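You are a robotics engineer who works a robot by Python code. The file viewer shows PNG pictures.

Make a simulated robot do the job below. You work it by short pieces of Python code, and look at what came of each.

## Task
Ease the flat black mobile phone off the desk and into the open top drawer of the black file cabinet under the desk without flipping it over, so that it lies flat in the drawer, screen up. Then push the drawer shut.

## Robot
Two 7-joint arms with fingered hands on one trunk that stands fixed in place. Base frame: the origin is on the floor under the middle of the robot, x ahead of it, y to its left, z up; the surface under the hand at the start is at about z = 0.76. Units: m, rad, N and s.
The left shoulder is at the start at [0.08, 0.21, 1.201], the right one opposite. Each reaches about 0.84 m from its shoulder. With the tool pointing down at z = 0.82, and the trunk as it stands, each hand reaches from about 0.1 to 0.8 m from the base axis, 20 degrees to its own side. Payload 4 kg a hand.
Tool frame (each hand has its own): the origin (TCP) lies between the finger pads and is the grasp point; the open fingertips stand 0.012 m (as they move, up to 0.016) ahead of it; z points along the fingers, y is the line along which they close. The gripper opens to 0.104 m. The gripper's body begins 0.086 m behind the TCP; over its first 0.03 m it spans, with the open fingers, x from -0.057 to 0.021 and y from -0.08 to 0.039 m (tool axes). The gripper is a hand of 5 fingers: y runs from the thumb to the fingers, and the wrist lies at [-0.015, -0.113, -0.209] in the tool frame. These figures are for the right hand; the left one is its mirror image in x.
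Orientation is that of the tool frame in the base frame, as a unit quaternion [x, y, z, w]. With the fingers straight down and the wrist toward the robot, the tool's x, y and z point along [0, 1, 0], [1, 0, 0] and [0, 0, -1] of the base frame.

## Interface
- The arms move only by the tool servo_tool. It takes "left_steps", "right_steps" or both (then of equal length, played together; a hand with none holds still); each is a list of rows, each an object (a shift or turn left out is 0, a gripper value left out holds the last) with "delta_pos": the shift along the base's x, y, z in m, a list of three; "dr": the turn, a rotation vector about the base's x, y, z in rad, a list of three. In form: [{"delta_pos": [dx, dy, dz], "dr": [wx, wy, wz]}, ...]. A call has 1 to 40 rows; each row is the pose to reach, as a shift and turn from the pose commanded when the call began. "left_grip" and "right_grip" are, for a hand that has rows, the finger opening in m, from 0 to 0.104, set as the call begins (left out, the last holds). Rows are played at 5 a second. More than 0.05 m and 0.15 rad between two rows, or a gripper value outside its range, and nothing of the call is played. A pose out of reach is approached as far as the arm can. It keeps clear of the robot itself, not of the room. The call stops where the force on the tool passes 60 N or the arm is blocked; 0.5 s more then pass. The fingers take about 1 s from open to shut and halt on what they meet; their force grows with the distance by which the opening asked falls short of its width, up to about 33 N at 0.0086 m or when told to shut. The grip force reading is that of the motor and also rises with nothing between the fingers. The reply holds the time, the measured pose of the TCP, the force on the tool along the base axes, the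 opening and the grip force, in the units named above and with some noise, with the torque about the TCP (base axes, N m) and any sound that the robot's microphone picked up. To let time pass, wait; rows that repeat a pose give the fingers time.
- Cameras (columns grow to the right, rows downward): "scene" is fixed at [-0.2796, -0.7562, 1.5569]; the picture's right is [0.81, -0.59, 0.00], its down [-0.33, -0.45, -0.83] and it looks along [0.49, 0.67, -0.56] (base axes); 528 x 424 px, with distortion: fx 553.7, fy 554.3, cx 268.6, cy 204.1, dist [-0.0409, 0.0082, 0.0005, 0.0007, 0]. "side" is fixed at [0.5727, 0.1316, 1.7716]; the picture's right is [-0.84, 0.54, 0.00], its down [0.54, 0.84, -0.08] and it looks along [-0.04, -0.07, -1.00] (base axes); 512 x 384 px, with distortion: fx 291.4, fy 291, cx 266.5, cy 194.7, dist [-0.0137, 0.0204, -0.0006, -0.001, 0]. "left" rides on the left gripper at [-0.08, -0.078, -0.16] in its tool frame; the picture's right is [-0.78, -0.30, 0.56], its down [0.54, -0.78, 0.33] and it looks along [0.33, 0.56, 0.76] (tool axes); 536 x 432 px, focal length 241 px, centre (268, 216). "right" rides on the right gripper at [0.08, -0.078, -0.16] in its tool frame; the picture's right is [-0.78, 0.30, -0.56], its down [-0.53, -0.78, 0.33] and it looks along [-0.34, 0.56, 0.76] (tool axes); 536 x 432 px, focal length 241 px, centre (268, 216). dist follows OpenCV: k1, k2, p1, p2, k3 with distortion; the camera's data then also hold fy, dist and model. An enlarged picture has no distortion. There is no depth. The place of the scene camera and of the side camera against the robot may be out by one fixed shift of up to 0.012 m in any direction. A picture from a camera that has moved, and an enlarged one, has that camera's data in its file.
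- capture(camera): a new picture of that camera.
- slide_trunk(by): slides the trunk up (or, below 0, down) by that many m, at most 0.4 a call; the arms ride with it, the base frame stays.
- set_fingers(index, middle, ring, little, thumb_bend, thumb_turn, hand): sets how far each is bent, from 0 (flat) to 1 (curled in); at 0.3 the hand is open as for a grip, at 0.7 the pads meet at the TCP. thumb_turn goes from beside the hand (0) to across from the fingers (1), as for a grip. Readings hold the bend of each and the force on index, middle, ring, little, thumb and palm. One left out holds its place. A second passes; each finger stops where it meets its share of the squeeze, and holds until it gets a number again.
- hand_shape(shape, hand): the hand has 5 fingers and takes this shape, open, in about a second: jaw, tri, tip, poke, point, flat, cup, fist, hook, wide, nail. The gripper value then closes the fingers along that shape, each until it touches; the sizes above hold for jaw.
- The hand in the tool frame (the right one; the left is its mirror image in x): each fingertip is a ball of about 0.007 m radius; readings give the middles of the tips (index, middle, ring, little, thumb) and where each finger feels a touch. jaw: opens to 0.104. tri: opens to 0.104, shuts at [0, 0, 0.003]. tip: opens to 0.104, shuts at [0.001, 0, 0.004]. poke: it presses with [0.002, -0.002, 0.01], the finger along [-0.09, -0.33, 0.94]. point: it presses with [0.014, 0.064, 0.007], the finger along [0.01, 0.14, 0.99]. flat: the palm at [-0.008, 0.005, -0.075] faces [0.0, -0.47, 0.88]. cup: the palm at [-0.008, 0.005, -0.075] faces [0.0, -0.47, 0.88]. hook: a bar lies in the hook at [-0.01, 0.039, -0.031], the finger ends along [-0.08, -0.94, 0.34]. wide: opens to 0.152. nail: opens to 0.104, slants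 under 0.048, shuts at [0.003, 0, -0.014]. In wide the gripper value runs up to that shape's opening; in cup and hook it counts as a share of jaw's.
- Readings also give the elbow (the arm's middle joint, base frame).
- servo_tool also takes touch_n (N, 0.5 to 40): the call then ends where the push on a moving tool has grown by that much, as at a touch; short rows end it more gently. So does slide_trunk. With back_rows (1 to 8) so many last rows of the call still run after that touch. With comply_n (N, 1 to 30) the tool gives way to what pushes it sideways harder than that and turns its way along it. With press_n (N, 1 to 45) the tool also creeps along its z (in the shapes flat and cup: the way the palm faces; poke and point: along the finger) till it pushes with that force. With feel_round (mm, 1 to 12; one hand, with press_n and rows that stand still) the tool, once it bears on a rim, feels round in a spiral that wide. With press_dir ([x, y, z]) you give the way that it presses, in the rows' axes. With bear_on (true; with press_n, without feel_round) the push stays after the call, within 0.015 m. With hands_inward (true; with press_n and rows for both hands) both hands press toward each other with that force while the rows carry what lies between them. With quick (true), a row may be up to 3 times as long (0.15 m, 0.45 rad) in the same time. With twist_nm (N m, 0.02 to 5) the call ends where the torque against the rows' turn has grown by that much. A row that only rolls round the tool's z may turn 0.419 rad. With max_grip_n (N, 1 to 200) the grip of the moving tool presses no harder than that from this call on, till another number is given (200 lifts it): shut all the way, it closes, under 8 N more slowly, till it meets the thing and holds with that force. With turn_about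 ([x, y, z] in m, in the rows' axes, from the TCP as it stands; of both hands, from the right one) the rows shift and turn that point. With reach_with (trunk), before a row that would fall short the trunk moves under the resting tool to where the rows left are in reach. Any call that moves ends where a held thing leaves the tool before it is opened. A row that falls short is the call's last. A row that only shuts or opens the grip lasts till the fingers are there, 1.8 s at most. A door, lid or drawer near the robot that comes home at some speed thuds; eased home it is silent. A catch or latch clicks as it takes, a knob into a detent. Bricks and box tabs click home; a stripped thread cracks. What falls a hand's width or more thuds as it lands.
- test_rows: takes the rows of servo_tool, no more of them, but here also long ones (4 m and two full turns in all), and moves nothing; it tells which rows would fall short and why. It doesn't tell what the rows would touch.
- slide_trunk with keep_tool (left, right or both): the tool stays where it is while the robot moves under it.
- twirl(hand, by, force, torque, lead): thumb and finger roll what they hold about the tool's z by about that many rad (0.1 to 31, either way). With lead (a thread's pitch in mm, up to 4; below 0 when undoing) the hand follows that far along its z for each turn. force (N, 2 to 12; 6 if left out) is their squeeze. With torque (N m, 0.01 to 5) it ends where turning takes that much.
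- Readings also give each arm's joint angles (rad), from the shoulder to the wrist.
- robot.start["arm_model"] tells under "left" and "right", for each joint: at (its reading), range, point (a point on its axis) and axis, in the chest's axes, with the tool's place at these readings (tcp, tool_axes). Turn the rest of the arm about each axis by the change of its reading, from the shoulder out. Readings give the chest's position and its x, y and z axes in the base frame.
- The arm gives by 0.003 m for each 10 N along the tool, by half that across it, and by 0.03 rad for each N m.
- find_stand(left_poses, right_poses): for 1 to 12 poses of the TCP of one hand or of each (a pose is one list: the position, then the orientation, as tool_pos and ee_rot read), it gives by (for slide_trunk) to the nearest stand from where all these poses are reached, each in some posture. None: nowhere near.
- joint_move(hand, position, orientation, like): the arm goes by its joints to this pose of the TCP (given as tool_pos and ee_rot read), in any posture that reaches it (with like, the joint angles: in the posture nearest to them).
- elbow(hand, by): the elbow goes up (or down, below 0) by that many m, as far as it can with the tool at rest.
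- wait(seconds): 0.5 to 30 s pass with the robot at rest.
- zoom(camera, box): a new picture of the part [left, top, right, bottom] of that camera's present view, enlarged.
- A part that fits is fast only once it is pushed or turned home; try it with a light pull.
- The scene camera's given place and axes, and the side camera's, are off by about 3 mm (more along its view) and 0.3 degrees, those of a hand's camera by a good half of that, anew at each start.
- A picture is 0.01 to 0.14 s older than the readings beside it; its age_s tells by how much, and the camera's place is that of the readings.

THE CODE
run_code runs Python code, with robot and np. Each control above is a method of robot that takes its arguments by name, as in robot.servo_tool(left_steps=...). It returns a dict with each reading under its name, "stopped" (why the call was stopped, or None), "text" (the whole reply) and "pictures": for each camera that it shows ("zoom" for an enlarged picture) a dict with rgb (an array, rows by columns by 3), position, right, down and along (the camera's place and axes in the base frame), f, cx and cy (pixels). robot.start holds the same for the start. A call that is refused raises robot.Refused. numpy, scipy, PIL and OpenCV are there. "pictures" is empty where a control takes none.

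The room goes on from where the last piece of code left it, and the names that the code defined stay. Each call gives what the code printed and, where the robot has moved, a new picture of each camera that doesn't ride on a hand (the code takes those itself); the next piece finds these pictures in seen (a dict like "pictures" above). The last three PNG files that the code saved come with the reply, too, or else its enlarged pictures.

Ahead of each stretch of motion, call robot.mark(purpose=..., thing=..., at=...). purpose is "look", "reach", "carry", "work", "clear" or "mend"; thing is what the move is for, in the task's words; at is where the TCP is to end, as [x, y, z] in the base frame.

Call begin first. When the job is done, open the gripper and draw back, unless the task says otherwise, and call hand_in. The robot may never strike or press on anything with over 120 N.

Request:
begin()

```text
The code runs in /workdir/runs/start0.
t: 0.0
left_tool_pos: [0.4274, 0.2381, 0.9791]
left_ee_rot: [0.707, 0.707, -0.001, 0.0]
left_contact_force: [0.4, 0.9, 0.6]
left_moment: [0.01, 0.0, 0.02]
left_grip_width: 0.1036
left_grip_force: 0.0
left_shape: jaw
left_bend: [0.3, 0.3, 0.3, 0.3, 0.3, 0.97]
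left_finger forces: [0.0, 0.0, 0.0, 0.0, 0.0, 0.0]
left_fingertips: [[-0.006, 0.0582, 0.0022], [0.0105, 0.0585, 0.0042], [0.0284, 0.0595, 0.0007], [0.0431, 0.0568, -0.0189], [-0.0002, -0.0583, 0.0017]]
left_joint angles: [0.166, 0.419, 0.023, 2.203, 0.113, -1.981, -0.108]
left_elbow: [0.185, 0.227, 0.9233]
right_tool_pos: [0.5738, -0.1445, 1.0355]
right_ee_rot: [0.707, 0.707, 0.0, 0.0]
right_contact_force: [-0.1, 0.0, -0.2]
right_moment: [0.0, -0.04, -0.02]
right_grip_width: 0.1035
right_grip_force: 0.0
right_shape: jaw
right_bend: [0.3, 0.3, 0.3, 0.3, 0.3, 0.97]
right_finger forces: [0.1, 0.1, 0.1, 0.0, 0.1, 0.1]
right_fingertips: [[0.0056, 0.0577, 0.0031], [-0.011, 0.0593, 0.0039], [-0.0283, 0.0587, 0.0002], [-0.0429, 0.0574, -0.0192], [-0.0002, -0.059, 0.0016]]
right_joint angles: [-0.37, 0.906, 0.332, 1.627, -0.312, -1.82, -0.112]
right_elbow: [0.2914, -0.1221, 1.0035]
trunk travel left (down, up): [-0.576, 0.264]
chest position: [0.0036, 0.0015, 1.2008]
chest axes: [[1.0, -0.0002, -0.0026], [0.0002, 1.0, -0.0004], [0.0026, 0.0004, 1.0]]
at 0 s; pictures: scene, side
```

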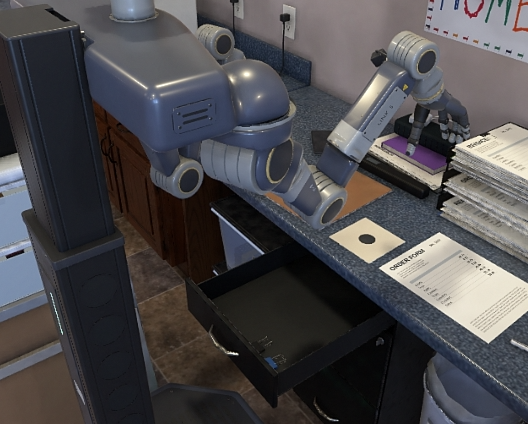

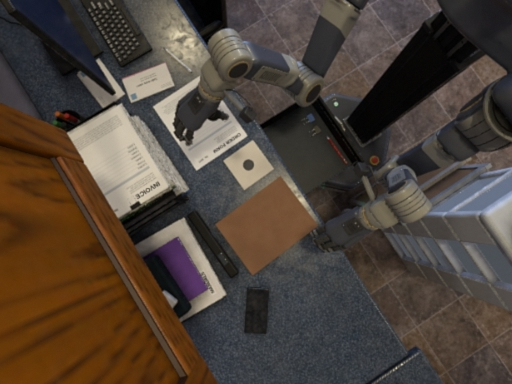

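```python
import numpy as np, cv2
from PIL import Image
print(robot.start.keys())
for k,v in robot.start['pictures'].items():
    print(k,{a:(b if a!='rgb' else b.shape) for a,b in v.items()})
print(robot.start['arm_model'])
def save(p,n): Image.fromarray(p['rgb']).save(n)
z1=robot.zoom(camera='side',box=[200,150,400,350])
z2=robot.zoom(camera='side',box=[230,70,410,230])
z3=robot.zoom(camera='scene',box=[160,190,440,424])
for i,z in enumerate([z1,z2,z3]):
    p=z['pictures']['zoom']; print({a:(b if a!='rgb' else b.shape) for a,b in p.items()}); save(p,f'z{i}.png')
```

```text
dict_keys(['stopped', 'text', 't', 'left_tool_pos', 'left_ee_rot', 'left_contact_force', 'left_moment', 'left_grip_width', 'left_grip_force', 'left_shape', 'left_bend', 'left_finger forces', 'left_fingertips', 'left_joint angles', 'left_elbow', 'right_tool_pos', 'right_ee_rot', 'right_contact_force', 'right_moment', 'right_grip_width', 'right_grip_force', 'right_shape', 'right_bend', 'right_finger forces', 'right_fingertips', 'right_joint angles', 'right_elbow', 'trunk travel left (down, up)', 'chest position', 'chest axes', 'pictures', 'arm_model'])
scene {'position': array([-0.2796, -0.7562,  1.5569]), 'right': array([ 0.8081, -0.589 ,  0.    ]), 'down': array([-0.3289, -0.4512, -0.8296]), 'along': array([ 0.4886,  0.6704, -0.5583]), 'f': 553.7, 'cx': 268.6, 'cy': 204.1, 'fy': 554.3, 'dist': array([-0.0409,  0.0082,  0.0005,  0.0007,  0.    ]), 'model': 'radial', 'age_s': 0.026, 'rgb': (424, 528, 3)}
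right {'position': array([ 0.496 , -0.0656,  1.1947]), 'right': array([ 0.2965, -0.7756,  0.5573]), 'down': array([-0.7775, -0.5349, -0.3307]), 'along': array([ 0.5546, -0.3352, -0.7616]), 'f': 241.4, 'cx': 268.0, 'cy': 216.0, 'age_s': 0.045, 'rgb': (432, 536, 3)}
left {'position': array([0.3491, 0.1584, 1.1391]), 'right': array([-0.2963, -0.7766, -0.556 ]), 'down': array([-0.7777,  0.5341, -0.3315]), 'along': array([ 0.5544,  0.3341, -0.7622]), 'f': 241.4, 'cx': 268.0, 'cy': 216.0, 'age_s': 0.054, 'rgb': (432, 536, 3)}
side {'position': array([0.5727, 0.1316, 1.7716]), 'right': array([-0.8412,  0.5406,  0.    ]), 'down': array([ 0.5389,  0.8386, -0.0793]), 'along': array([-0.0429, -0.0667, -0.9968]), 'f': 291.4, 'cx': 266.5, 'cy': 194.7, 'fy': 291.0, 'dist': array([-0.0137,  0.0204, -0.0006, -0.001 ,  0.    ]), 'model': 'radial', 'age_s': 0.029, 'rgb': (384, 512, 3)}
{'left': {'at': [0.16528, 0.41853, 0.02199, 2.20278, 0.1138, -1.9806, -0.10856], 'range': [[-1.8675, 1.8675], [-1.15192, 2.16421], [-2.56563, 2.56563], [0.03491, 2.56563], [-2.86234, 2.86234], [-2.00713, 2.00713], [-3.00197, 3.00197]], 'point': [[0.0767, 0.2095, 0.0704], [0.0769, 0.2095, 0.0004], [0.1132, 0.2156, -0.0818], [0.18, 0.2263, -0.2816], [0.2094, 0.2326, -0.1883], [0.3084, 0.2528, -0.011], [0.3507, 0.2529, -0.0667]], 'axis': [[-0.0026, -0.0004, 1.0], [0.1646, -0.9864, 0.0], [-0.4033, -0.0673, 0.9126], [0.1844, -0.9828, 0.009], [-0.485, -0.099, -0.8689], [0.0861, -0.9942, 0.0652], [-0.605, -0.0001, 0.7962]], 'slides': [False, False, False, False, False, False, False], 'tcp': [0.4227, 0.2379, -0.2198], 'tool_axes': [[0.0003, 1.0, 0.0004], [1.0, -0.0003, 0.004], [0.004, 0.0004, -1.0]]}, 'right': {'at': [-0.36931, 0.90565, 0.33091, 1.62665, -0.31206, -1.81985, -0.1117], 'range': [[-1.8675, 1.8675], [-1.15192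, 2.16421], [-2.56563, 2.56563], [0.03491, 2.56563], [-2.86234, 2.86234], [-2.00713, 2.00713], [-3.00197, 3.00197]], 'point': [[0.0767, -0.2105, 0.0702], [0.0769, -0.2105, 0.0002], [0.1431, -0.1849, -0.0551], [0.2844, -0.1234, -0.1992], [0.3282, -0.1393, -0.113], [0.4542, -0.1614, 0.0459], [0.4966, -0.1614, -0.0098]], 'axis': [[0.0026, 0.0004, -1.0], [0.3609, -0.9326, 0.0006], [0.7354, 0.2842, -0.6151], [0.155, -0.9543, -0.2556], [0.6175, -0.1083, 0.779], [-0.0892, -0.9937, -0.0675], [0.6052, -0.0002, -0.7961]], 'slides': [False, False, False, False, False, False, False], 'tcp': [0.5686, -0.1465, -0.1628], 'tool_axes': [[0.0004, 1.0, 0.0001], [1.0, -0.0004, 0.0042], [0.0042, 0.0001, -1.0]]}}
{'position': array([0.5727, 0.1316, 1.7716]), 'right': array([-0.8412,  0.5406,  0.    ]), 'down': array([ 0.5389,  0.8386, -0.0793]), 'along': array([-0.0429, -0.0667, -0.9968]), 'f': 557.0, 'cx': 191.3, 'cy': 85.7, 'age_s': 0.029, 'rgb': (384, 512, 3)}
{'position': array([0.5727, 0.1316, 1.7716]), 'right': array([-0.8412,  0.5406,  0.    ]), 'down': array([ 0.5389,  0.8386, -0.0793]), 'along': array([-0.0429, -0.0667, -0.9968]), 'f': 696.5, 'cx': 127.3, 'cy': 299.0, 'age_s': 0.029, 'rgb': (384, 512, 3)}
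{'position': array([-0.2796, -0.7562,  1.5569]), 'right': array([ 0.8081, -0.589 ,  0.    ]), 'down': array([-0.3289, -0.4512, -0.8296]), 'along': array([ 0.4886,  0.6704, -0.5583]), 'f': 997.9, 'cx': 206.8, 'cy': 25.4, 'age_s': 0.026, 'rgb': (425, 528, 3)}
at 0 s; pictures: z0.png, z1.png, z2.png
```

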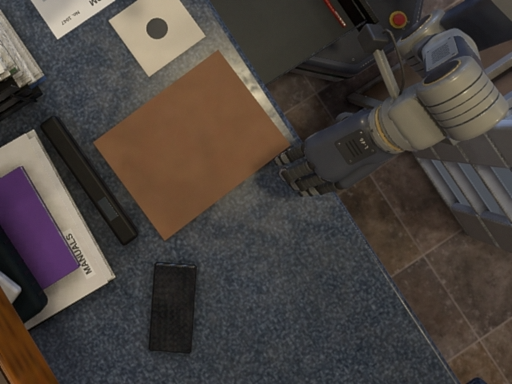

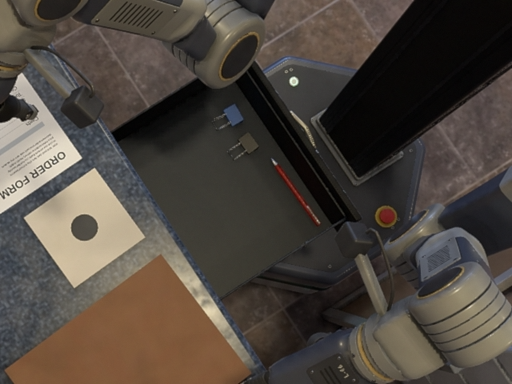

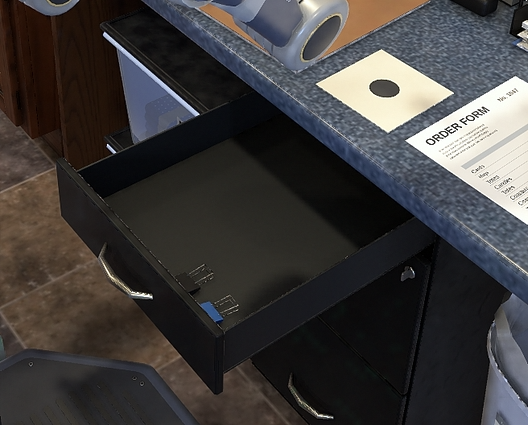

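```python
for c in ['left','right']:
    save(robot.start['pictures'][c], c+'.png')
z=robot.zoom(camera='side',box=[215,270,300,350]); pz=z['pictures']['zoom']; save(pz,'z0.png');print({a:(b if a!='rgb' else b.shape) for a,b in pz.items()})
```

```text
{'position': array([0.5727, 0.1316, 1.7716]), 'right': array([-0.8412,  0.5406,  0.    ]), 'down': array([ 0.5389,  0.8386, -0.0793]), 'along': array([-0.0429, -0.0667, -0.9968]), 'f': 1389.4, 'cx': 298.5, 'cy': -360.3, 'age_s': 0.029, 'rgb': (384, 512, 3)}
at 0 s; pictures: left.png, right.png, z0.png
```

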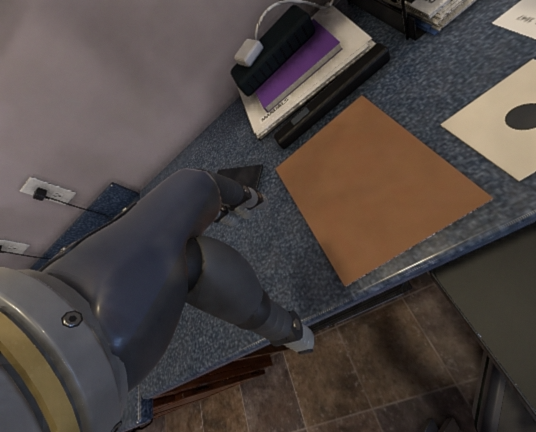

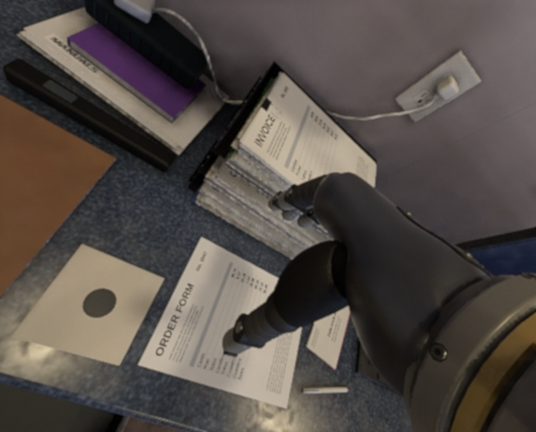

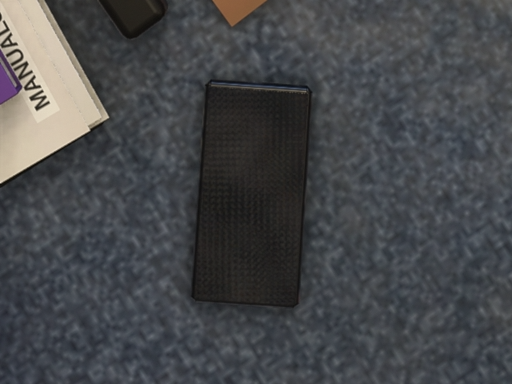

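```python
def ray(p,u,v):
    f=p['f']; fy=p.get('fy',f)
    if p.get('dist') is not None:
        K=np.array([[f,0,p['cx']],[0,fy,p['cy']],[0,0,1]])
        x,y=cv2.undistortPoints(np.array([[[u,v]]],float),K,np.array(p['dist']))[0,0]
    else: x,y=(u-p['cx'])/f,(v-p['cy'])/fy
    d=np.array(p['along'])+x*np.array(p['right'])+y*np.array(p['down'])
    return np.array(p['position']),d/np.linalg.norm(d)
def onz(p,u,v,z):
    o,d=ray(p,u,v); return o+d*(z-o[2])/d[2]
def proj(p,P):
    P=np.atleast_2d(np.array(P,float))-p['position']
    x=P@p['right']/(P@p['along']); y=P@p['down']/(P@p['along'])
    if p.get('dist') is not None:
        k1,k2,p1,p2,k3=p['dist']; r2=x*x+y*y; s=1+k1*r2+k2*r2**2+k3*r2**3
        x,y=x*s+2*p1*x*y+p2*(r2+2*x*x), y*s+p1*(r2+2*y*y)+2*p2*x*y
    return np.stack([p['cx']+p['f']*x,p['cy']+p.get('fy',p['f'])*y],-1)
def tri(*obs):
    A=np.zeros((3,3));b=np.zeros(3);R=[]
    for p,u,v in obs:
        o,d=ray(p,u,v);M=np.eye(3)-np.outer(d,d);A+=M;b+=M@o;R.append((o,M))
    X=np.linalg.solve(A,b); return X,[round(float(np.linalg.norm(M@(X-o))),4) for o,M in R]
np.set_printoptions(precision=4,suppress=True)
S=robot.start['pictures']
Z1,Z2,Z3=[z['pictures']['zoom'] for z in (z1,z2,z3)]
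print('phone',[onz(pz,u,v,0.768) for u,v in [(206,83),(311,89),(298,306),(192,299)]])
print('brown',[onz(Z1,u,v,0.76) for u,v in [(218,50),(291,143),(165,239),(94,143)]])
print('brown L',[onz(S['left'],u,v,0.76) for u,v in [(493,199),(346,287),(276,168),(362,96)]])
for a,b in zip([(218,50),(291,143),(165,239),(94,143)],[(493,199),(346,287),(276,168),(362,96)]): print(tri((Z1,*a),(S['left'],*b)))
print('CD')
for a,b in zip([(96,168),(144,238),(75,287),(24,215)],[(393,132),(454,94),(381,49),(316,85)]): pass
for a,b in zip([(96,168),(144,238),(75,287),(24,215)],[(389,132),(316,85),(381,49),(454,94)]): print(tri((Z2,*a),(Z3,*b)))
print('edge',[onz(Z1,u,v,0.76) for u,v in [(212,10),(263,85),(340,195),(390,277),(455,380)]])
def ortho(p,z,x0,x1,y0,y1,s=1000):
    xs=np.arange(x1,x0,-1/s); ys=np.arange(y1,y0,-1/s)
    X,Y=np.meshgrid(xs,ys,indexing='ij')
    uv=proj(p,np.stack([X.ravel(),Y.ravel(),np.full(X.size,z)],-1)).reshape(*X.shape,2).astype(np.float32)
    im=cv2.remap(p['rgb'],uv[...,0],uv[...,1],cv2.INTER_CUBIC)
    for x in np.arange(np.ceil(x0*10)/10,x1,0.1):
        r=int((x1-x)*s); cv2.line(im,(0,r),(im.shape[1],r),(255,255,0),1); cv2.putText(im,f'{x:.1f}',(2,r-2),0,0.4,(255,255,0))
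    for y in np.arange(np.ceil(y0*10)/10,y1,0.1):
        c=int((y1-y)*s); cv2.line(im,(c,0),(c,im.shape[0]),(255,255,0),1); cv2.putText(im,f'{y:.1f}',(c+2,12),0,0.4,(255,255,0))
    return im
Image.fromarray(ortho(S['side'],0.76,0.0,1.0,-0.5,0.7,800)).save('o.png')
```

```text
phone [array([0.7544, 0.2935, 0.768 ]), array([0.6942, 0.3371, 0.768 ]), array([0.782 , 0.4567, 0.768 ]), array([0.8417, 0.4128, 0.768 ])]
brown [array([0.4526, 0.0352, 0.76  ]), array([0.4338, 0.2487, 0.76  ]), array([0.7168, 0.2692, 0.76  ]), array([0.7332, 0.0562, 0.76  ])]
brown L [array([0.4495, 0.0295, 0.76  ]), array([0.433, 0.246, 0.76 ]), array([0.72  , 0.2656, 0.76  ]), array([0.7337, 0.0495, 0.76  ])]
(array([0.4509, 0.0325, 0.7607]), [0.0032, 0.0032])
(array([0.4336, 0.2481, 0.7559]), [0.0011, 0.0011])
(array([0.7167, 0.2668, 0.7632]), [0.002, 0.002])
(array([0.7321, 0.0533, 0.7621]), [0.0032, 0.0032])
CD
(array([ 0.4619, -0.1234,  0.7602]), [0.0017, 0.0017])
(array([0.457 , 0.0037, 0.7565]), [0.0036, 0.0036])
(array([0.5814, 0.0102, 0.7594]), [0.0034, 0.0034])
(array([ 0.587 , -0.1194,  0.7599]), [0.0043, 0.0043])
edge [array([ 0.4215, -0.0331,  0.76  ]), array([0.4186, 0.1335, 0.76  ]), array([0.4111, 0.3736, 0.76  ]), array([0.4167, 0.5407, 0.76  ]), array([0.4204, 0.7474, 0.76  ])]
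at 0 s; pictures: o.png
```

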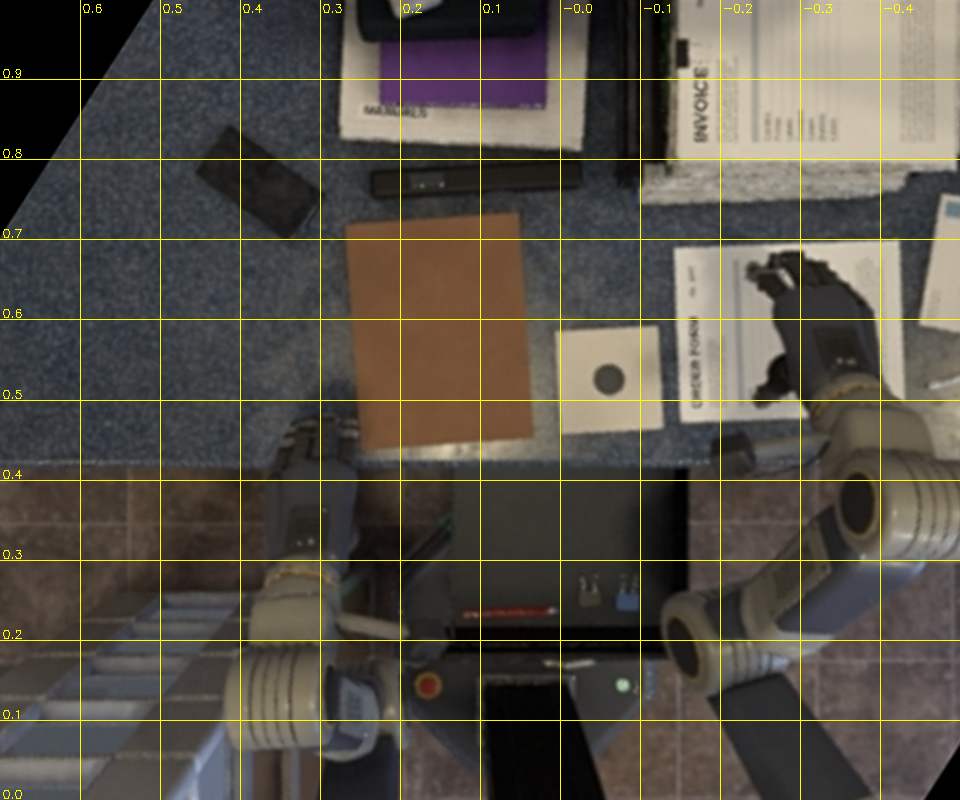

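```python
def zoom(cam,box,name=None,gamma=1.0,up=1):
    p=robot.zoom(camera=cam,box=box)['pictures']['zoom']
    if name:
        im=(255*(p['rgb']/255.)**gamma).astype(np.uint8)
        if up!=1: im=cv2.resize(im,None,fx=up,fy=up,interpolation=cv2.INTER_CUBIC)
        Image.fromarray(im).save(name)
    return p
A=zoom('side',[255,85,385,205],'a.png',0.55,2)
B=zoom('scene',[175,260,345,424],'b.png',0.55,2)
C=zoom('scene',[270,230,440,400],'c.png',0.55,2)
```

```text
at 0 s; pictures: a.png, b.png, c.png
```

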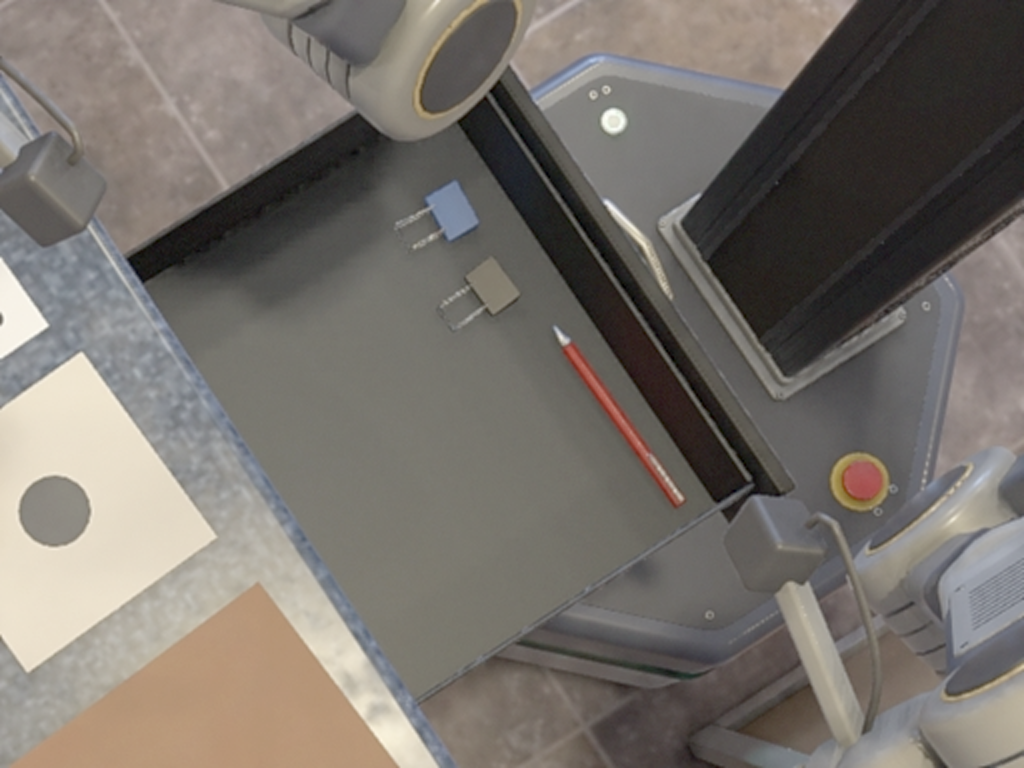

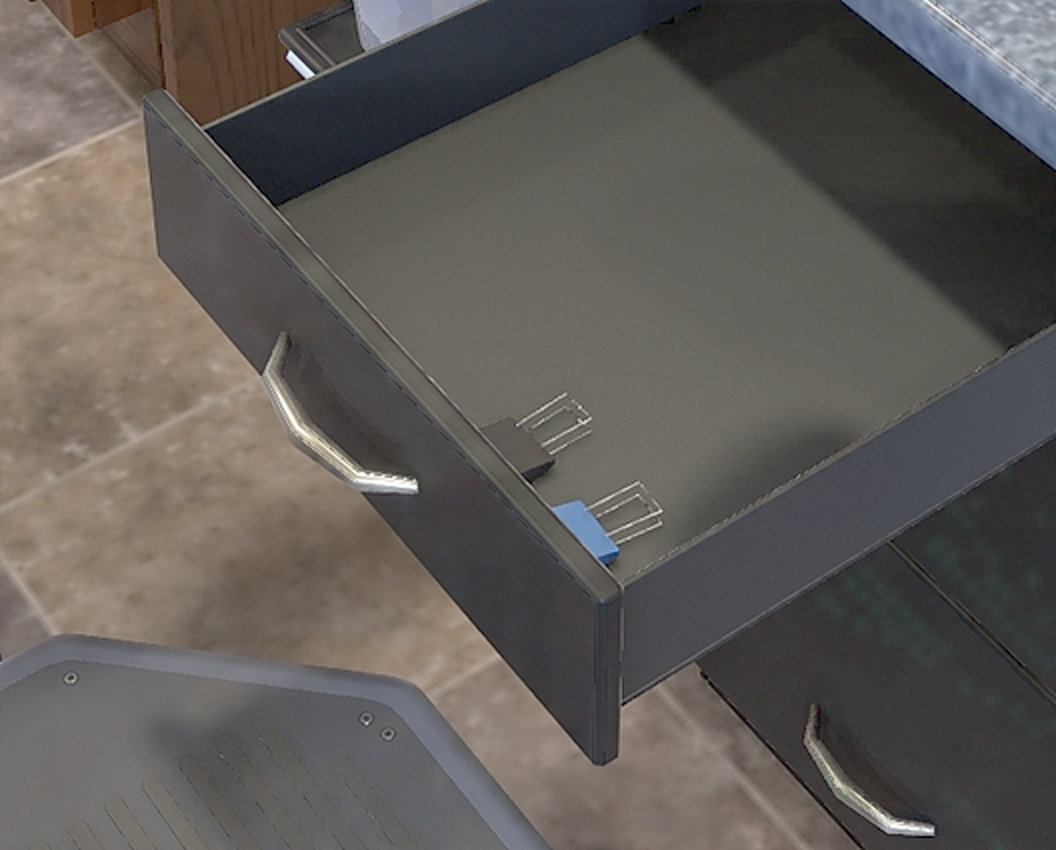

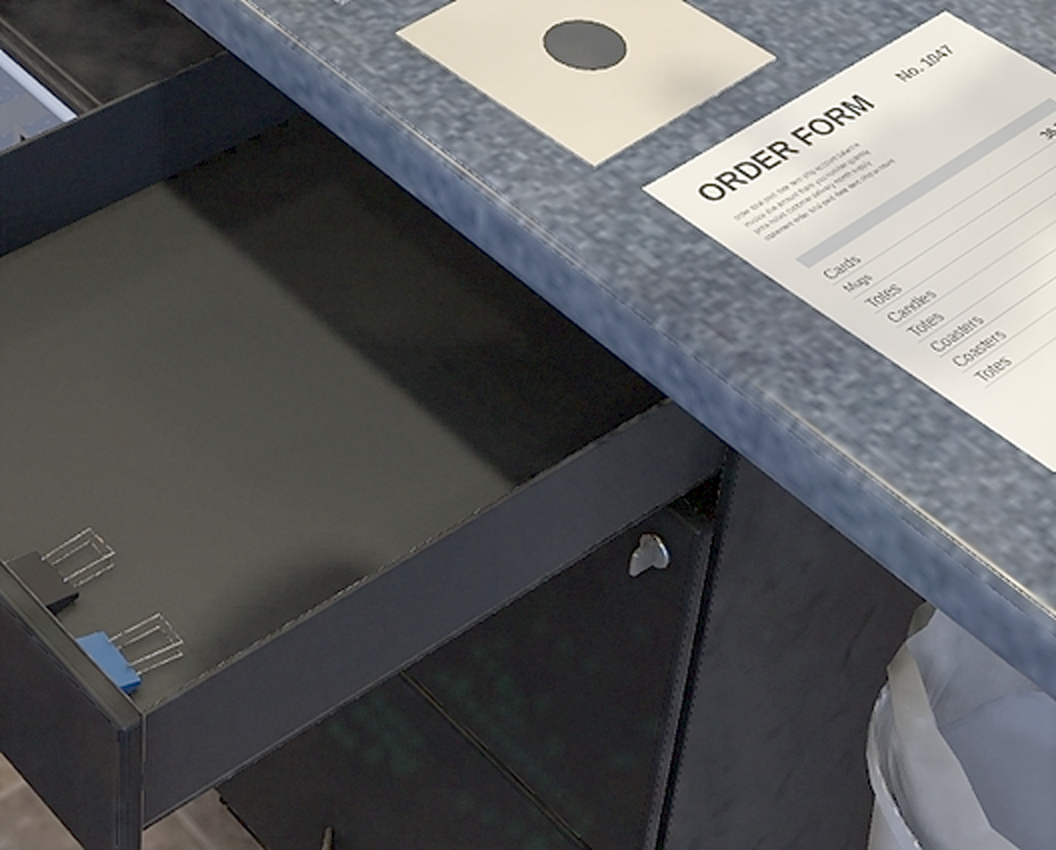

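```python
h=lambda p,u,v:(p,u/2-0.25,v/2-0.25)
print('front top left outer',tri(h(A,794,487),h(B,146,97)))
print('inner top left corner',tri(h(A,752,485),h(B,205,127)))
print('blue clip corner +x +y',tri(h(A,449,241),h(B,581,500)))
print('blue clip corner +x -y',tri(h(A,426,198),h(B,619,548)))
print('black clip corner +x +y',tri(h(A,494,316),h(B,513,417)))
print('black clip corner +x -y',tri(h(A,465,276),h(B,554,459)))
print('wire',tri(h(A,453,331),h(B,567,394)))
print('handle',tri(h(A,645,246),h(B,305,440)))
def onx(p,u,v,x):
    o,d=ray(p,u,v); return o+d*(x-o[0])/d[0]
def ony(p,u,v,y):
    o,d=ray(p,u,v); return o+d*(y-o[1])/d[1]
for z in (0.68,0.69,0.7):
    print(z,'right wall A',onz(*h(A,128,258),z),onz(*h(A,358,113),z),'B',onz(*h(B,622,588),z),onz(*h(B,1056,323),z))
    print(z,'left wall A',onz(*h(A,752,485),z),onz(*h(A,418,702),z),'B',onz(*h(B,205,127),z),onz(*h(B,490,0),z))
```

```text
front top left outer (array([0.1431, 0.1526, 0.6823]), [0.0023, 0.0023])
inner top left corner (array([0.1603, 0.1363, 0.6677]), [0.0006, 0.0006])
blue clip corner +x +y (array([ 0.2075, -0.0983,  0.6013]), [0.0029, 0.0029])
blue clip corner +x -y (array([ 0.2047, -0.1295,  0.6029]), [0.0032, 0.0032])
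black clip corner +x +y (array([ 0.2106, -0.0422,  0.6004]), [0.0022, 0.0022])
black clip corner +x -y (array([ 0.2114, -0.0734,  0.6013]), [0.0031, 0.0031])
wire (array([ 0.2377, -0.0472,  0.6018]), [0.0034, 0.0034])
handle (array([ 0.1161, -0.024 ,  0.6316]), [0.0018, 0.0018])
0.68 right wall A [ 0.4021 -0.1801  0.68  ] [ 0.2369 -0.1805  0.68  ] B [ 0.1531 -0.1938  0.68  ] [ 0.3818 -0.1918  0.68  ]
0.68 left wall A [0.1644 0.1367 0.68  ] [0.4026 0.1375 0.68  ] B [0.1546 0.1234 0.68  ] [0.3103 0.1211 0.68  ]
0.69 right wall A [ 0.4037 -0.1773  0.69  ] [ 0.2399 -0.1776  0.69  ] B [ 0.1481 -0.2002  0.69  ] [ 0.3743 -0.1982  0.69  ]
0.69 left wall A [0.1681 0.1366 0.69  ] [0.4041 0.1374 0.69  ] B [0.1496 0.1134 0.69  ] [0.3036 0.1111 0.69  ]
0.7 right wall A [ 0.4052 -0.1744  0.7   ] [ 0.243  -0.1747  0.7   ] B [ 0.1432 -0.2067  0.7   ] [ 0.3668 -0.2046  0.7   ]
0.7 left wall A [0.1719 0.1366 0.7   ] [0.4057 0.1374 0.7   ] B [0.1447 0.1034 0.7   ] [0.2968 0.1011 0.7   ]
at 0 s; pictures: none, as the robot has not moved
```

```python
from scipy.spatial.transform import Rotation as Rot
print('cab',ony(*h(C,725,450),-0.19),ony(*h(C,700,530),-0.2),ony(*h(C,712,520),-0.2),ony(*h(C,645,850),-0.2))
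print('front bottom', onx(*h(B,598,765),0.143),onx(*h(B,600,600),0.143),onx(*h(B,158,255),0.143))
print('handle ends',onx(*h(B,285,337),0.143),onx(*h(B,417,485),0.143))
print('lower handle',onz(*h(B,815,710),0.3), ony(*h(B,815,710),0.03), ony(*h(B,935,830),-0.08))
print('desk edge', onz(*h(C,760,395),0.76), onz(*h(C,230,0),0.76), onx(*h(C,735,450),0.41),onx(*h(C,165,0),0.41))
R0=Rot.from_quat([0.70710678,0.70710678,0,0])
def ori(yaw,tilt_y=0,tilt_x=0):
    # yaw about base z (deg), then tilts about the tool's own axes
    return Rot.from_euler('z',yaw,degrees=True)*R0*Rot.from_euler('y',tilt_y,degrees=True)*Rot.from_euler('x',tilt_x,degrees=True)
def pose(p,R): return list(map(float,p))+list(map(float,R.as_quat()))
for ty in (0,10,15,20,25,30):
    R=ori(-36,ty)
    r=robot.find_stand(left_poses=[pose([0.768,0.375,0.772],R)])
    print(ty,R.as_matrix()[:,2],r['text'])
```

```text
cab [ 0.4968 -0.19    0.6154] [ 0.475  -0.2     0.5843] [ 0.4827 -0.2     0.5861] [ 0.4762 -0.2     0.3461]
front bottom [ 0.143  -0.193   0.5797] [ 0.143  -0.1934  0.6801] [0.143  0.1637 0.5742]
handle ends [0.143  0.0409 0.6221] [ 0.143  -0.0653  0.6244]
lower handle [ 0.3749 -0.0717  0.3   ] [0.4721 0.03   0.1132] [ 0.4674 -0.08    0.1285]
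desk edge [ 0.4116 -0.2642  0.76  ] [0.4047 0.0725 0.76  ] [ 0.41   -0.2582  0.7247] [0.41   0.1308 0.7227]
0 [ 0.  0. -1.] by: None
10 [ 0.1021  0.1405 -0.9848] by: None
15 [ 0.1521  0.2094 -0.9659] by: None
20 [ 0.201   0.2767 -0.9397] by: None
25 [ 0.2484  0.3419 -0.9063] by: None
30 [ 0.2939  0.4045 -0.866 ] by: -0.2
at 0 s; pictures: scene, side
```

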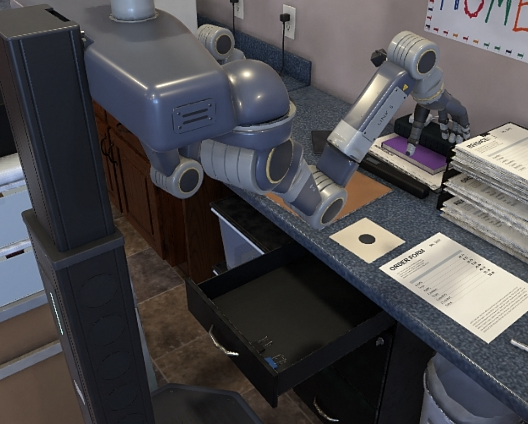

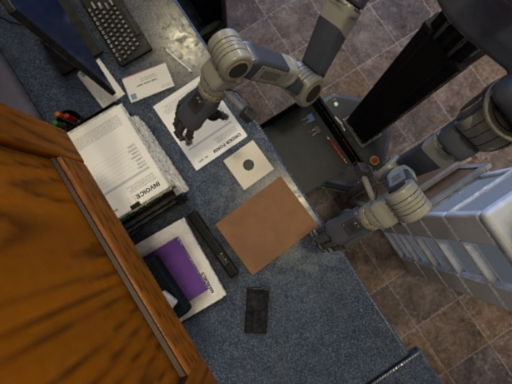

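```python
D=zoom('side',[340,130,512,330],'a.png',0.8,2)
E=zoom('scene',[0,0,200,424],'b.png',0.8,2)
F=zoom('left',[200,130,300,230],'c.png',0.7,2)
```

```text
at 0 s; pictures: a.png, b.png, c.png
```

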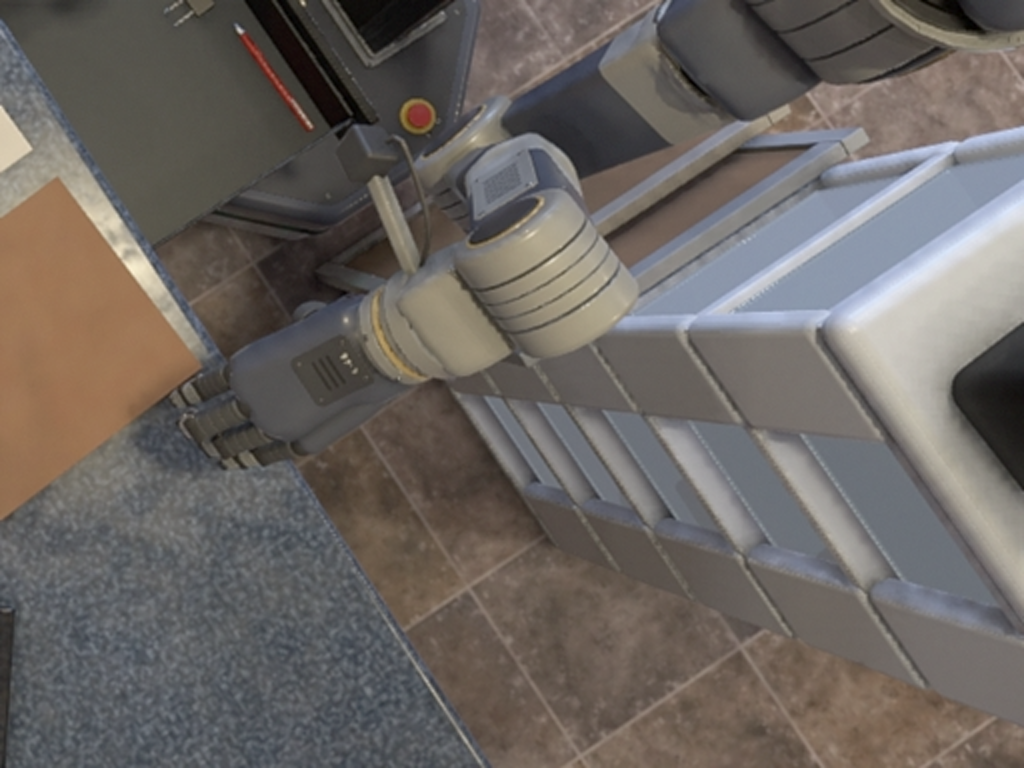

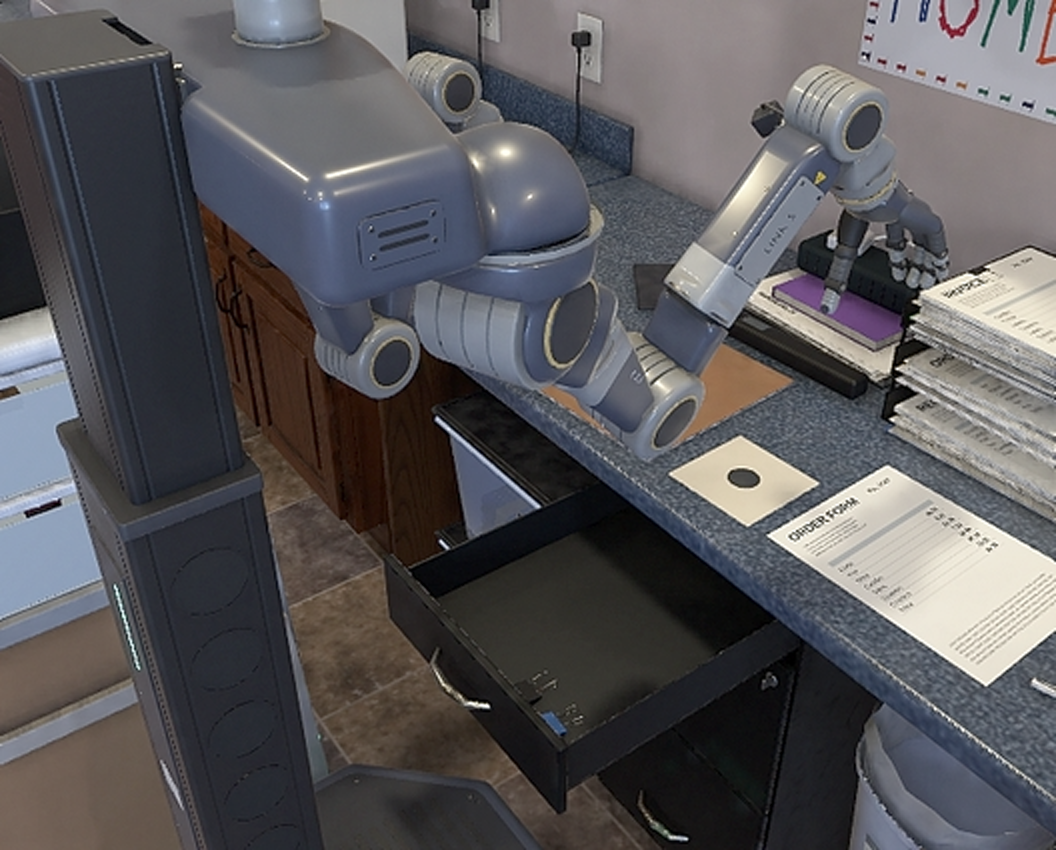

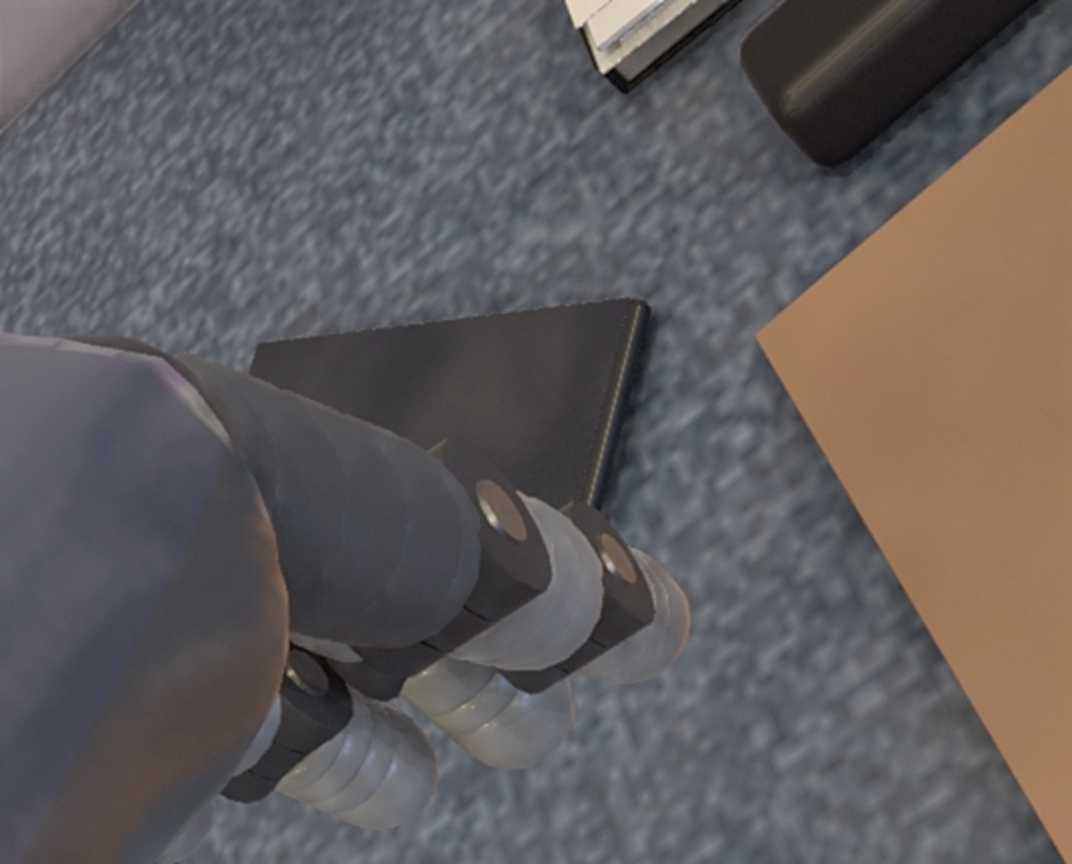

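```python
print('tower floor corner',onz(*h(D,555,545),0.0))
for z in (0.8,0.9,1.0): print(z,onz(*h(D,830,325),z))
print('phone corners',tri(h(F,645,303),(pz,206,83)),tri(h(F,257,343),(pz,192,299)))
last=robot.start
def cur(hand='left'):
    return np.array(last[hand+'_tool_pos']),Rot.from_quat(last[hand+'_ee_rot'])
cmd={'left':(np.array(robot.start['left_tool_pos']),R0),'right':(np.array(robot.start['right_tool_pos']),R0)}
def rows_for(poses,hand='left'):
    p0,Ra=cmd[hand]
    return [{'delta_pos':[float(x) for x in (np.array(p)-p0)],'dr':[float(x) for x in (R*Ra.inv()).as_rotvec()]} for p,R in poses]
way=[([0.67,0.37,0.83],ori(0)),([0.67,0.37,0.77],ori(0)),([0.47,0.39,0.77],ori(0)),([0.50,0.39,0.82],ori(-15)),([0.57,0.39,0.80],ori(-36)),([0.57,0.39,0.772],ori(-36)),([0.55,0.38,0.82],ori(-36)),([0.40,0.25,0.82],ori(-15)),([0.31,0.10,0.78],ori(0)),([0.31,0.03,0.70],ori(0)),([0.31,0.03,0.60],ori(0))]
print(robot.test_rows(left_steps=rows_for(way))['text'])
```

```text
tower floor corner [0.0243 0.8685 0.    ]
0.8 [-0.0373  0.5109  0.8   ]
0.9 [0.0255 0.4718 0.9   ]
1.0 [0.0883 0.4328 1.    ]
phone corners (array([0.7566, 0.2939, 0.7572]), [0.0013, 0.0013]) (array([0.8433, 0.4134, 0.7629]), [0.0008, 0.0008])
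every row is in reach
left fingertips at the last pose, as now bent (base frame): [[0.367, 0.024, 0.597], [0.368, 0.041, 0.596], [0.369, 0.058, 0.6], [0.366, 0.073, 0.619], [0.25, 0.03, 0.598]]
at 0 s; pictures: scene, side
```

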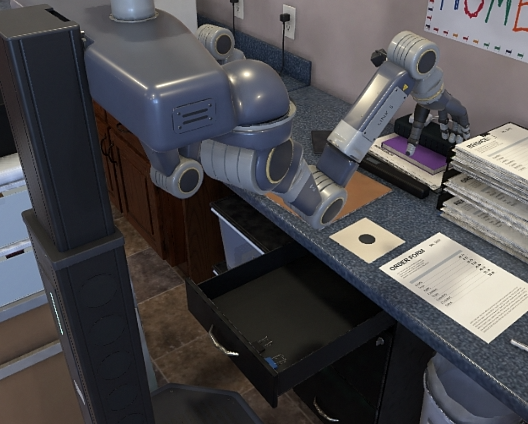

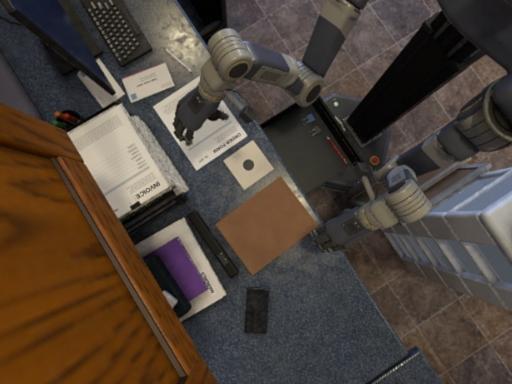

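```python
robot.mark(purpose='reach',thing='black mobile phone',at=[0.675,0.365,0.77])
last=robot.set_fingers(index=0.12,middle=0.12,ring=0.12,little=0.1,thumb_bend=0.1,thumb_turn=0.1,hand='left')
print(last['text'])
```

```text
t: 2.0
left_tool_pos: [0.4268, 0.2383, 0.9805]
left_ee_rot: [0.707, 0.707, -0.001, 0.0]
left_contact_force: [0.3, 0.1, 0.2]
left_mean force: [0.04, 0.02, 0.06]
left_moment: [0.03, 0.01, -0.01]
left_grip_width: 0.1534
left_grip_force: 0.1
left_shape: fingers
left_bend: [0.13, 0.12, 0.12, 0.1, 0.18, 0.24]
left_finger forces: [0.0, 0.1, 0.0, 0.0, 0.1, 0.1]
left_fingertips: [[-0.0089, 0.0809, -0.0094], [0.0109, 0.0894, -0.0062], [0.03, 0.0841, -0.0127], [0.0489, 0.0701, -0.0287], [-0.0962, -0.0559, -0.0551]]
left_joint angles: [0.164, 0.421, 0.021, 2.208, 0.113, -1.986, -0.106]
left_elbow: [0.1824, 0.227, 0.9189]
right_tool_pos: [0.5735, -0.1443, 1.0359]
right_ee_rot: [0.707, 0.707, -0.001, 0.0]
right_contact_force: [0.3, 0.3, 0.1]
right_mean force: [-0.05, 0.02, 0.12]
right_moment: [0.0, -0.01, 0.0]
right_grip_width: 0.1035
right_grip_force: 0.1
right_shape: jaw
right_bend: [0.3, 0.3, 0.3, 0.3, 0.3, 0.97]
right_finger forces: [0.1, 0.1, 0.0, 0.0, 0.0, 0.0]
right_fingertips: [[0.0056, 0.0577, 0.0031], [-0.011, 0.0593, 0.0039], [-0.0283, 0.0587, 0.0002], [-0.0429, 0.0574, -0.0192], [-0.0002, -0.059, 0.0016]]
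right_joint angles: [-0.37, 0.908, 0.33, 1.627, -0.312, -1.822, -0.112]
right_elbow: [0.2914, -0.1221, 1.0035]
trunk travel left (down, up): [-0.576, 0.264]
chest position: [0.0035, 0.0014, 1.2008]
chest axes: [[1.0, 0.0, -0.0025], [0.0, 1.0, -0.0004], [0.0025, 0.0004, 1.0]]
at 2 s; pictures: scene, side
```

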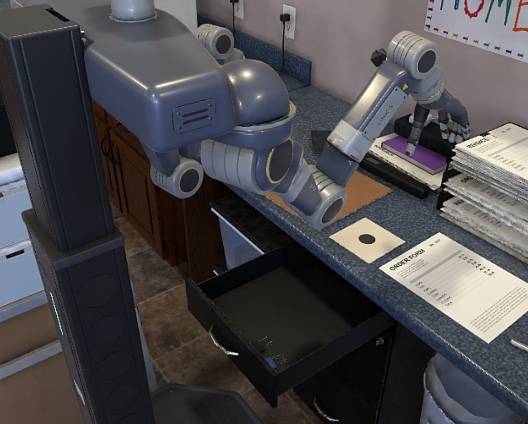

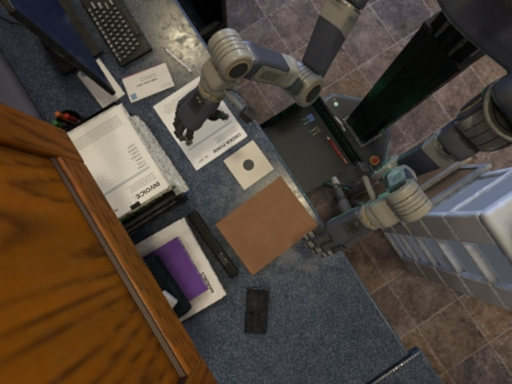

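```python
from scipy.spatial.transform import Slerp
from scipy.interpolate import PchipInterpolator
def path(way,n,hand='left',ease=True):
    p0,Ra=cmd[hand]
    P=np.array([p0]+[np.array(p,float) for p,_ in way]); RV=np.array([np.zeros(3)]+[(R*Ra.inv()).as_rotvec() for _,R in way])
    d=np.maximum(np.linalg.norm(np.diff(P,axis=0),axis=1),np.linalg.norm(np.diff(RV,axis=0),axis=1)/3); s=np.r_[0,np.cumsum(d)]/d.sum()
    t=np.arange(1,n+1)/n
    if ease: t=0.35*t+0.65*(3*t**2-2*t**3)
    if len(way)==1: Pi=P[0]+t[:,None]*(P[1]-P[0]); Ri=t[:,None]*RV[1]
    else: Pi=PchipInterpolator(s,P)(t); Ri=PchipInterpolator(s,RV)(t)
    return [(p,Rot.from_rotvec(r)*Ra) for p,r in zip(Pi,Ri)]
def brief(r,hand='left'):
    print('t',r['t'],'stopped',r['stopped'])
    for k in ('tool_pos','ee_rot','contact_force','mean force','moment','grip_width','grip_force','finger forces','bend','elbow','joint angles'):
        if hand+'_'+k in r: print(' ',k,r[hand+'_'+k])
    print('  tips base',np.round(tips(r,hand),4).tolist())
    print('  chest',r.get('chest position'))
    for l in r['text'].split('\n'):
        if not (l.startswith('left_') or l.startswith('right_') or l.startswith('chest') or l.startswith('t:') or l.startswith('trunk')): print('  >',l)
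def tips(r,hand='left'):
    return Rot.from_quat(r[hand+'_ee_rot']).apply(np.array(r[hand+'_fingertips']))+np.array(r[hand+'_tool_pos'])
def go(poses,hand='left',grip=None,sync=False,**kw):
    global last
    a={hand+'_steps':rows_for(poses,hand)}
    if grip is not None: a[hand+'_grip']=grip
    last=robot.servo_tool(**a,**kw)
    if last['stopped'] or sync: cmd[hand]=(np.array(last[hand+'_tool_pos']),poses[-1][1] if sync or not last['stopped'] else Rot.from_quat(last[hand+'_ee_rot']))
    else: cmd[hand]=(np.array(poses[-1][0]),poses[-1][1])
    brief(last,hand); return last
T=np.array(last['left_fingertips'])
Rd=ori(6,-5.5,8)
print('tip z',Rd.apply(T)[:,2], 'z axis',Rd.as_matrix()[:,2])
Rd2=ori(6,-5.5,-8)
print('tip z',Rd2.apply(T)[:,2], 'z axis',Rd2.as_matrix()[:,2])
```

```text
tip z [-0.0011 -0.0073 -0.002   0.0139  0.0713] z axis [-0.1285 -0.1089 -0.9857]
tip z [0.0213 0.0175 0.0213 0.0333 0.0558] z axis [ 0.1483 -0.0798 -0.9857]
at 2 s; pictures: none, as the robot has not moved
```

```python
for ty in (0,3,5.5,7):
    Rd=ori(6,ty,-8); print(ty,Rd.apply(T)[:,2],Rd.as_matrix()[:,2])
Rd=ori(6,5.5,-8)
mid=(T[0]+T[1])/2
phc=np.array([0.769,0.374])
def tcp_for(pt,R,loc): return np.array(pt)-R.apply(loc)
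hover=tcp_for([phc[0]-0.003,phc[1],0.768+0.007+0.022],Rd,mid)
print(hover)
print(robot.test_rows(left_steps=rows_for([(hover,Rd),(hover-[0,0,0.03],Rd),(hover-[0.2,0,0.03],Rd)]))['text'])
```

```text
0 [0.0206 0.0186 0.0243 0.0382 0.0468] [ 0.1384  0.0145 -0.9903]
3 [0.0201 0.0191 0.0258 0.0407 0.0417] [ 0.133   0.0661 -0.9889]
5.5 [0.0196 0.0195 0.027  0.0427 0.0373] [ 0.1285  0.1089 -0.9857]
7 [0.0193 0.0198 0.0278 0.0439 0.0347] [ 0.1258  0.1346 -0.9829]
[0.6831 0.3662 0.7774]
every row is in reach
left fingertips at the last pose, as now bent (base frame): [[0.562, 0.364, 0.767], [0.568, 0.385, 0.767], [0.561, 0.402, 0.774], [0.543, 0.418, 0.791], [0.43, 0.26, 0.785]]
at 2 s; pictures: scene, side
```

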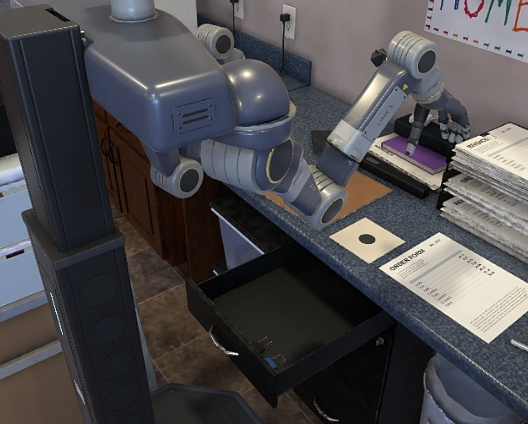

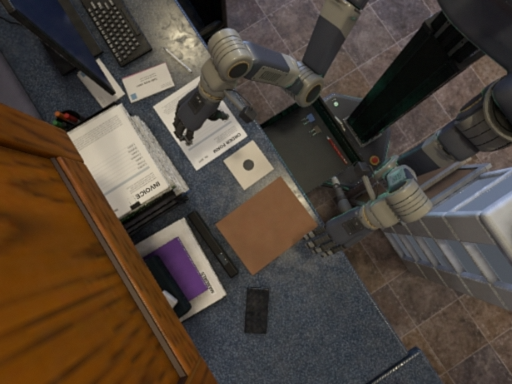

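```python
robot.mark(purpose='reach',thing='black mobile phone',at=[0.683,0.366,0.755])
go(path([([0.63,0.34,0.85],ori(5,4.5,-6.5)),(hover,Rd)],14))
L1=robot.capture(camera='left')['pictures']['left']
def show(p,name,gamma=0.8,up=2):
    im=(255*(p['rgb']/255.)**gamma).astype(np.uint8); Image.fromarray(cv2.resize(im,None,fx=up,fy=up,interpolation=cv2.INTER_CUBIC)).save(name)
show(L1,'a.png')
print(proj(L1,[0.769,0.374,0.768]))
```

```text
t 5.3 stopped None
  tool_pos [0.6831, 0.367, 0.7777]
  ee_rot [0.67, 0.738, 0.082, 0.012]
  contact_force [0.8, -0.4, -0.3]
  moment [0.01, -0.03, 0.01]
  grip_width 0.159
  grip_force 0.0
  finger forces [0.0, 0.1, 0.0, 0.0, 0.0, 0.0]
  bend [0.12, 0.12, 0.12, 0.08, 0.12, 0.09]
  elbow [0.25, 0.2539, 0.9609]
  joint angles [0.269, 0.707, 0.052, 0.838, 0.082, -0.757, -0.297]
  tips base [[0.7637, 0.3645, 0.7986], [0.7694, 0.3851, 0.7971], [0.7614, 0.4029, 0.8045], [0.7449, 0.4189, 0.8219], [0.6359, 0.2507, 0.8344]]
  chest [0.0042, 0.0007, 1.2017]
  > left joints allow a turn about the tool's z of: [0.873, -1.396]
[[259.3864 191.6825]]
at 5 s; pictures: scene, side, a.png
```

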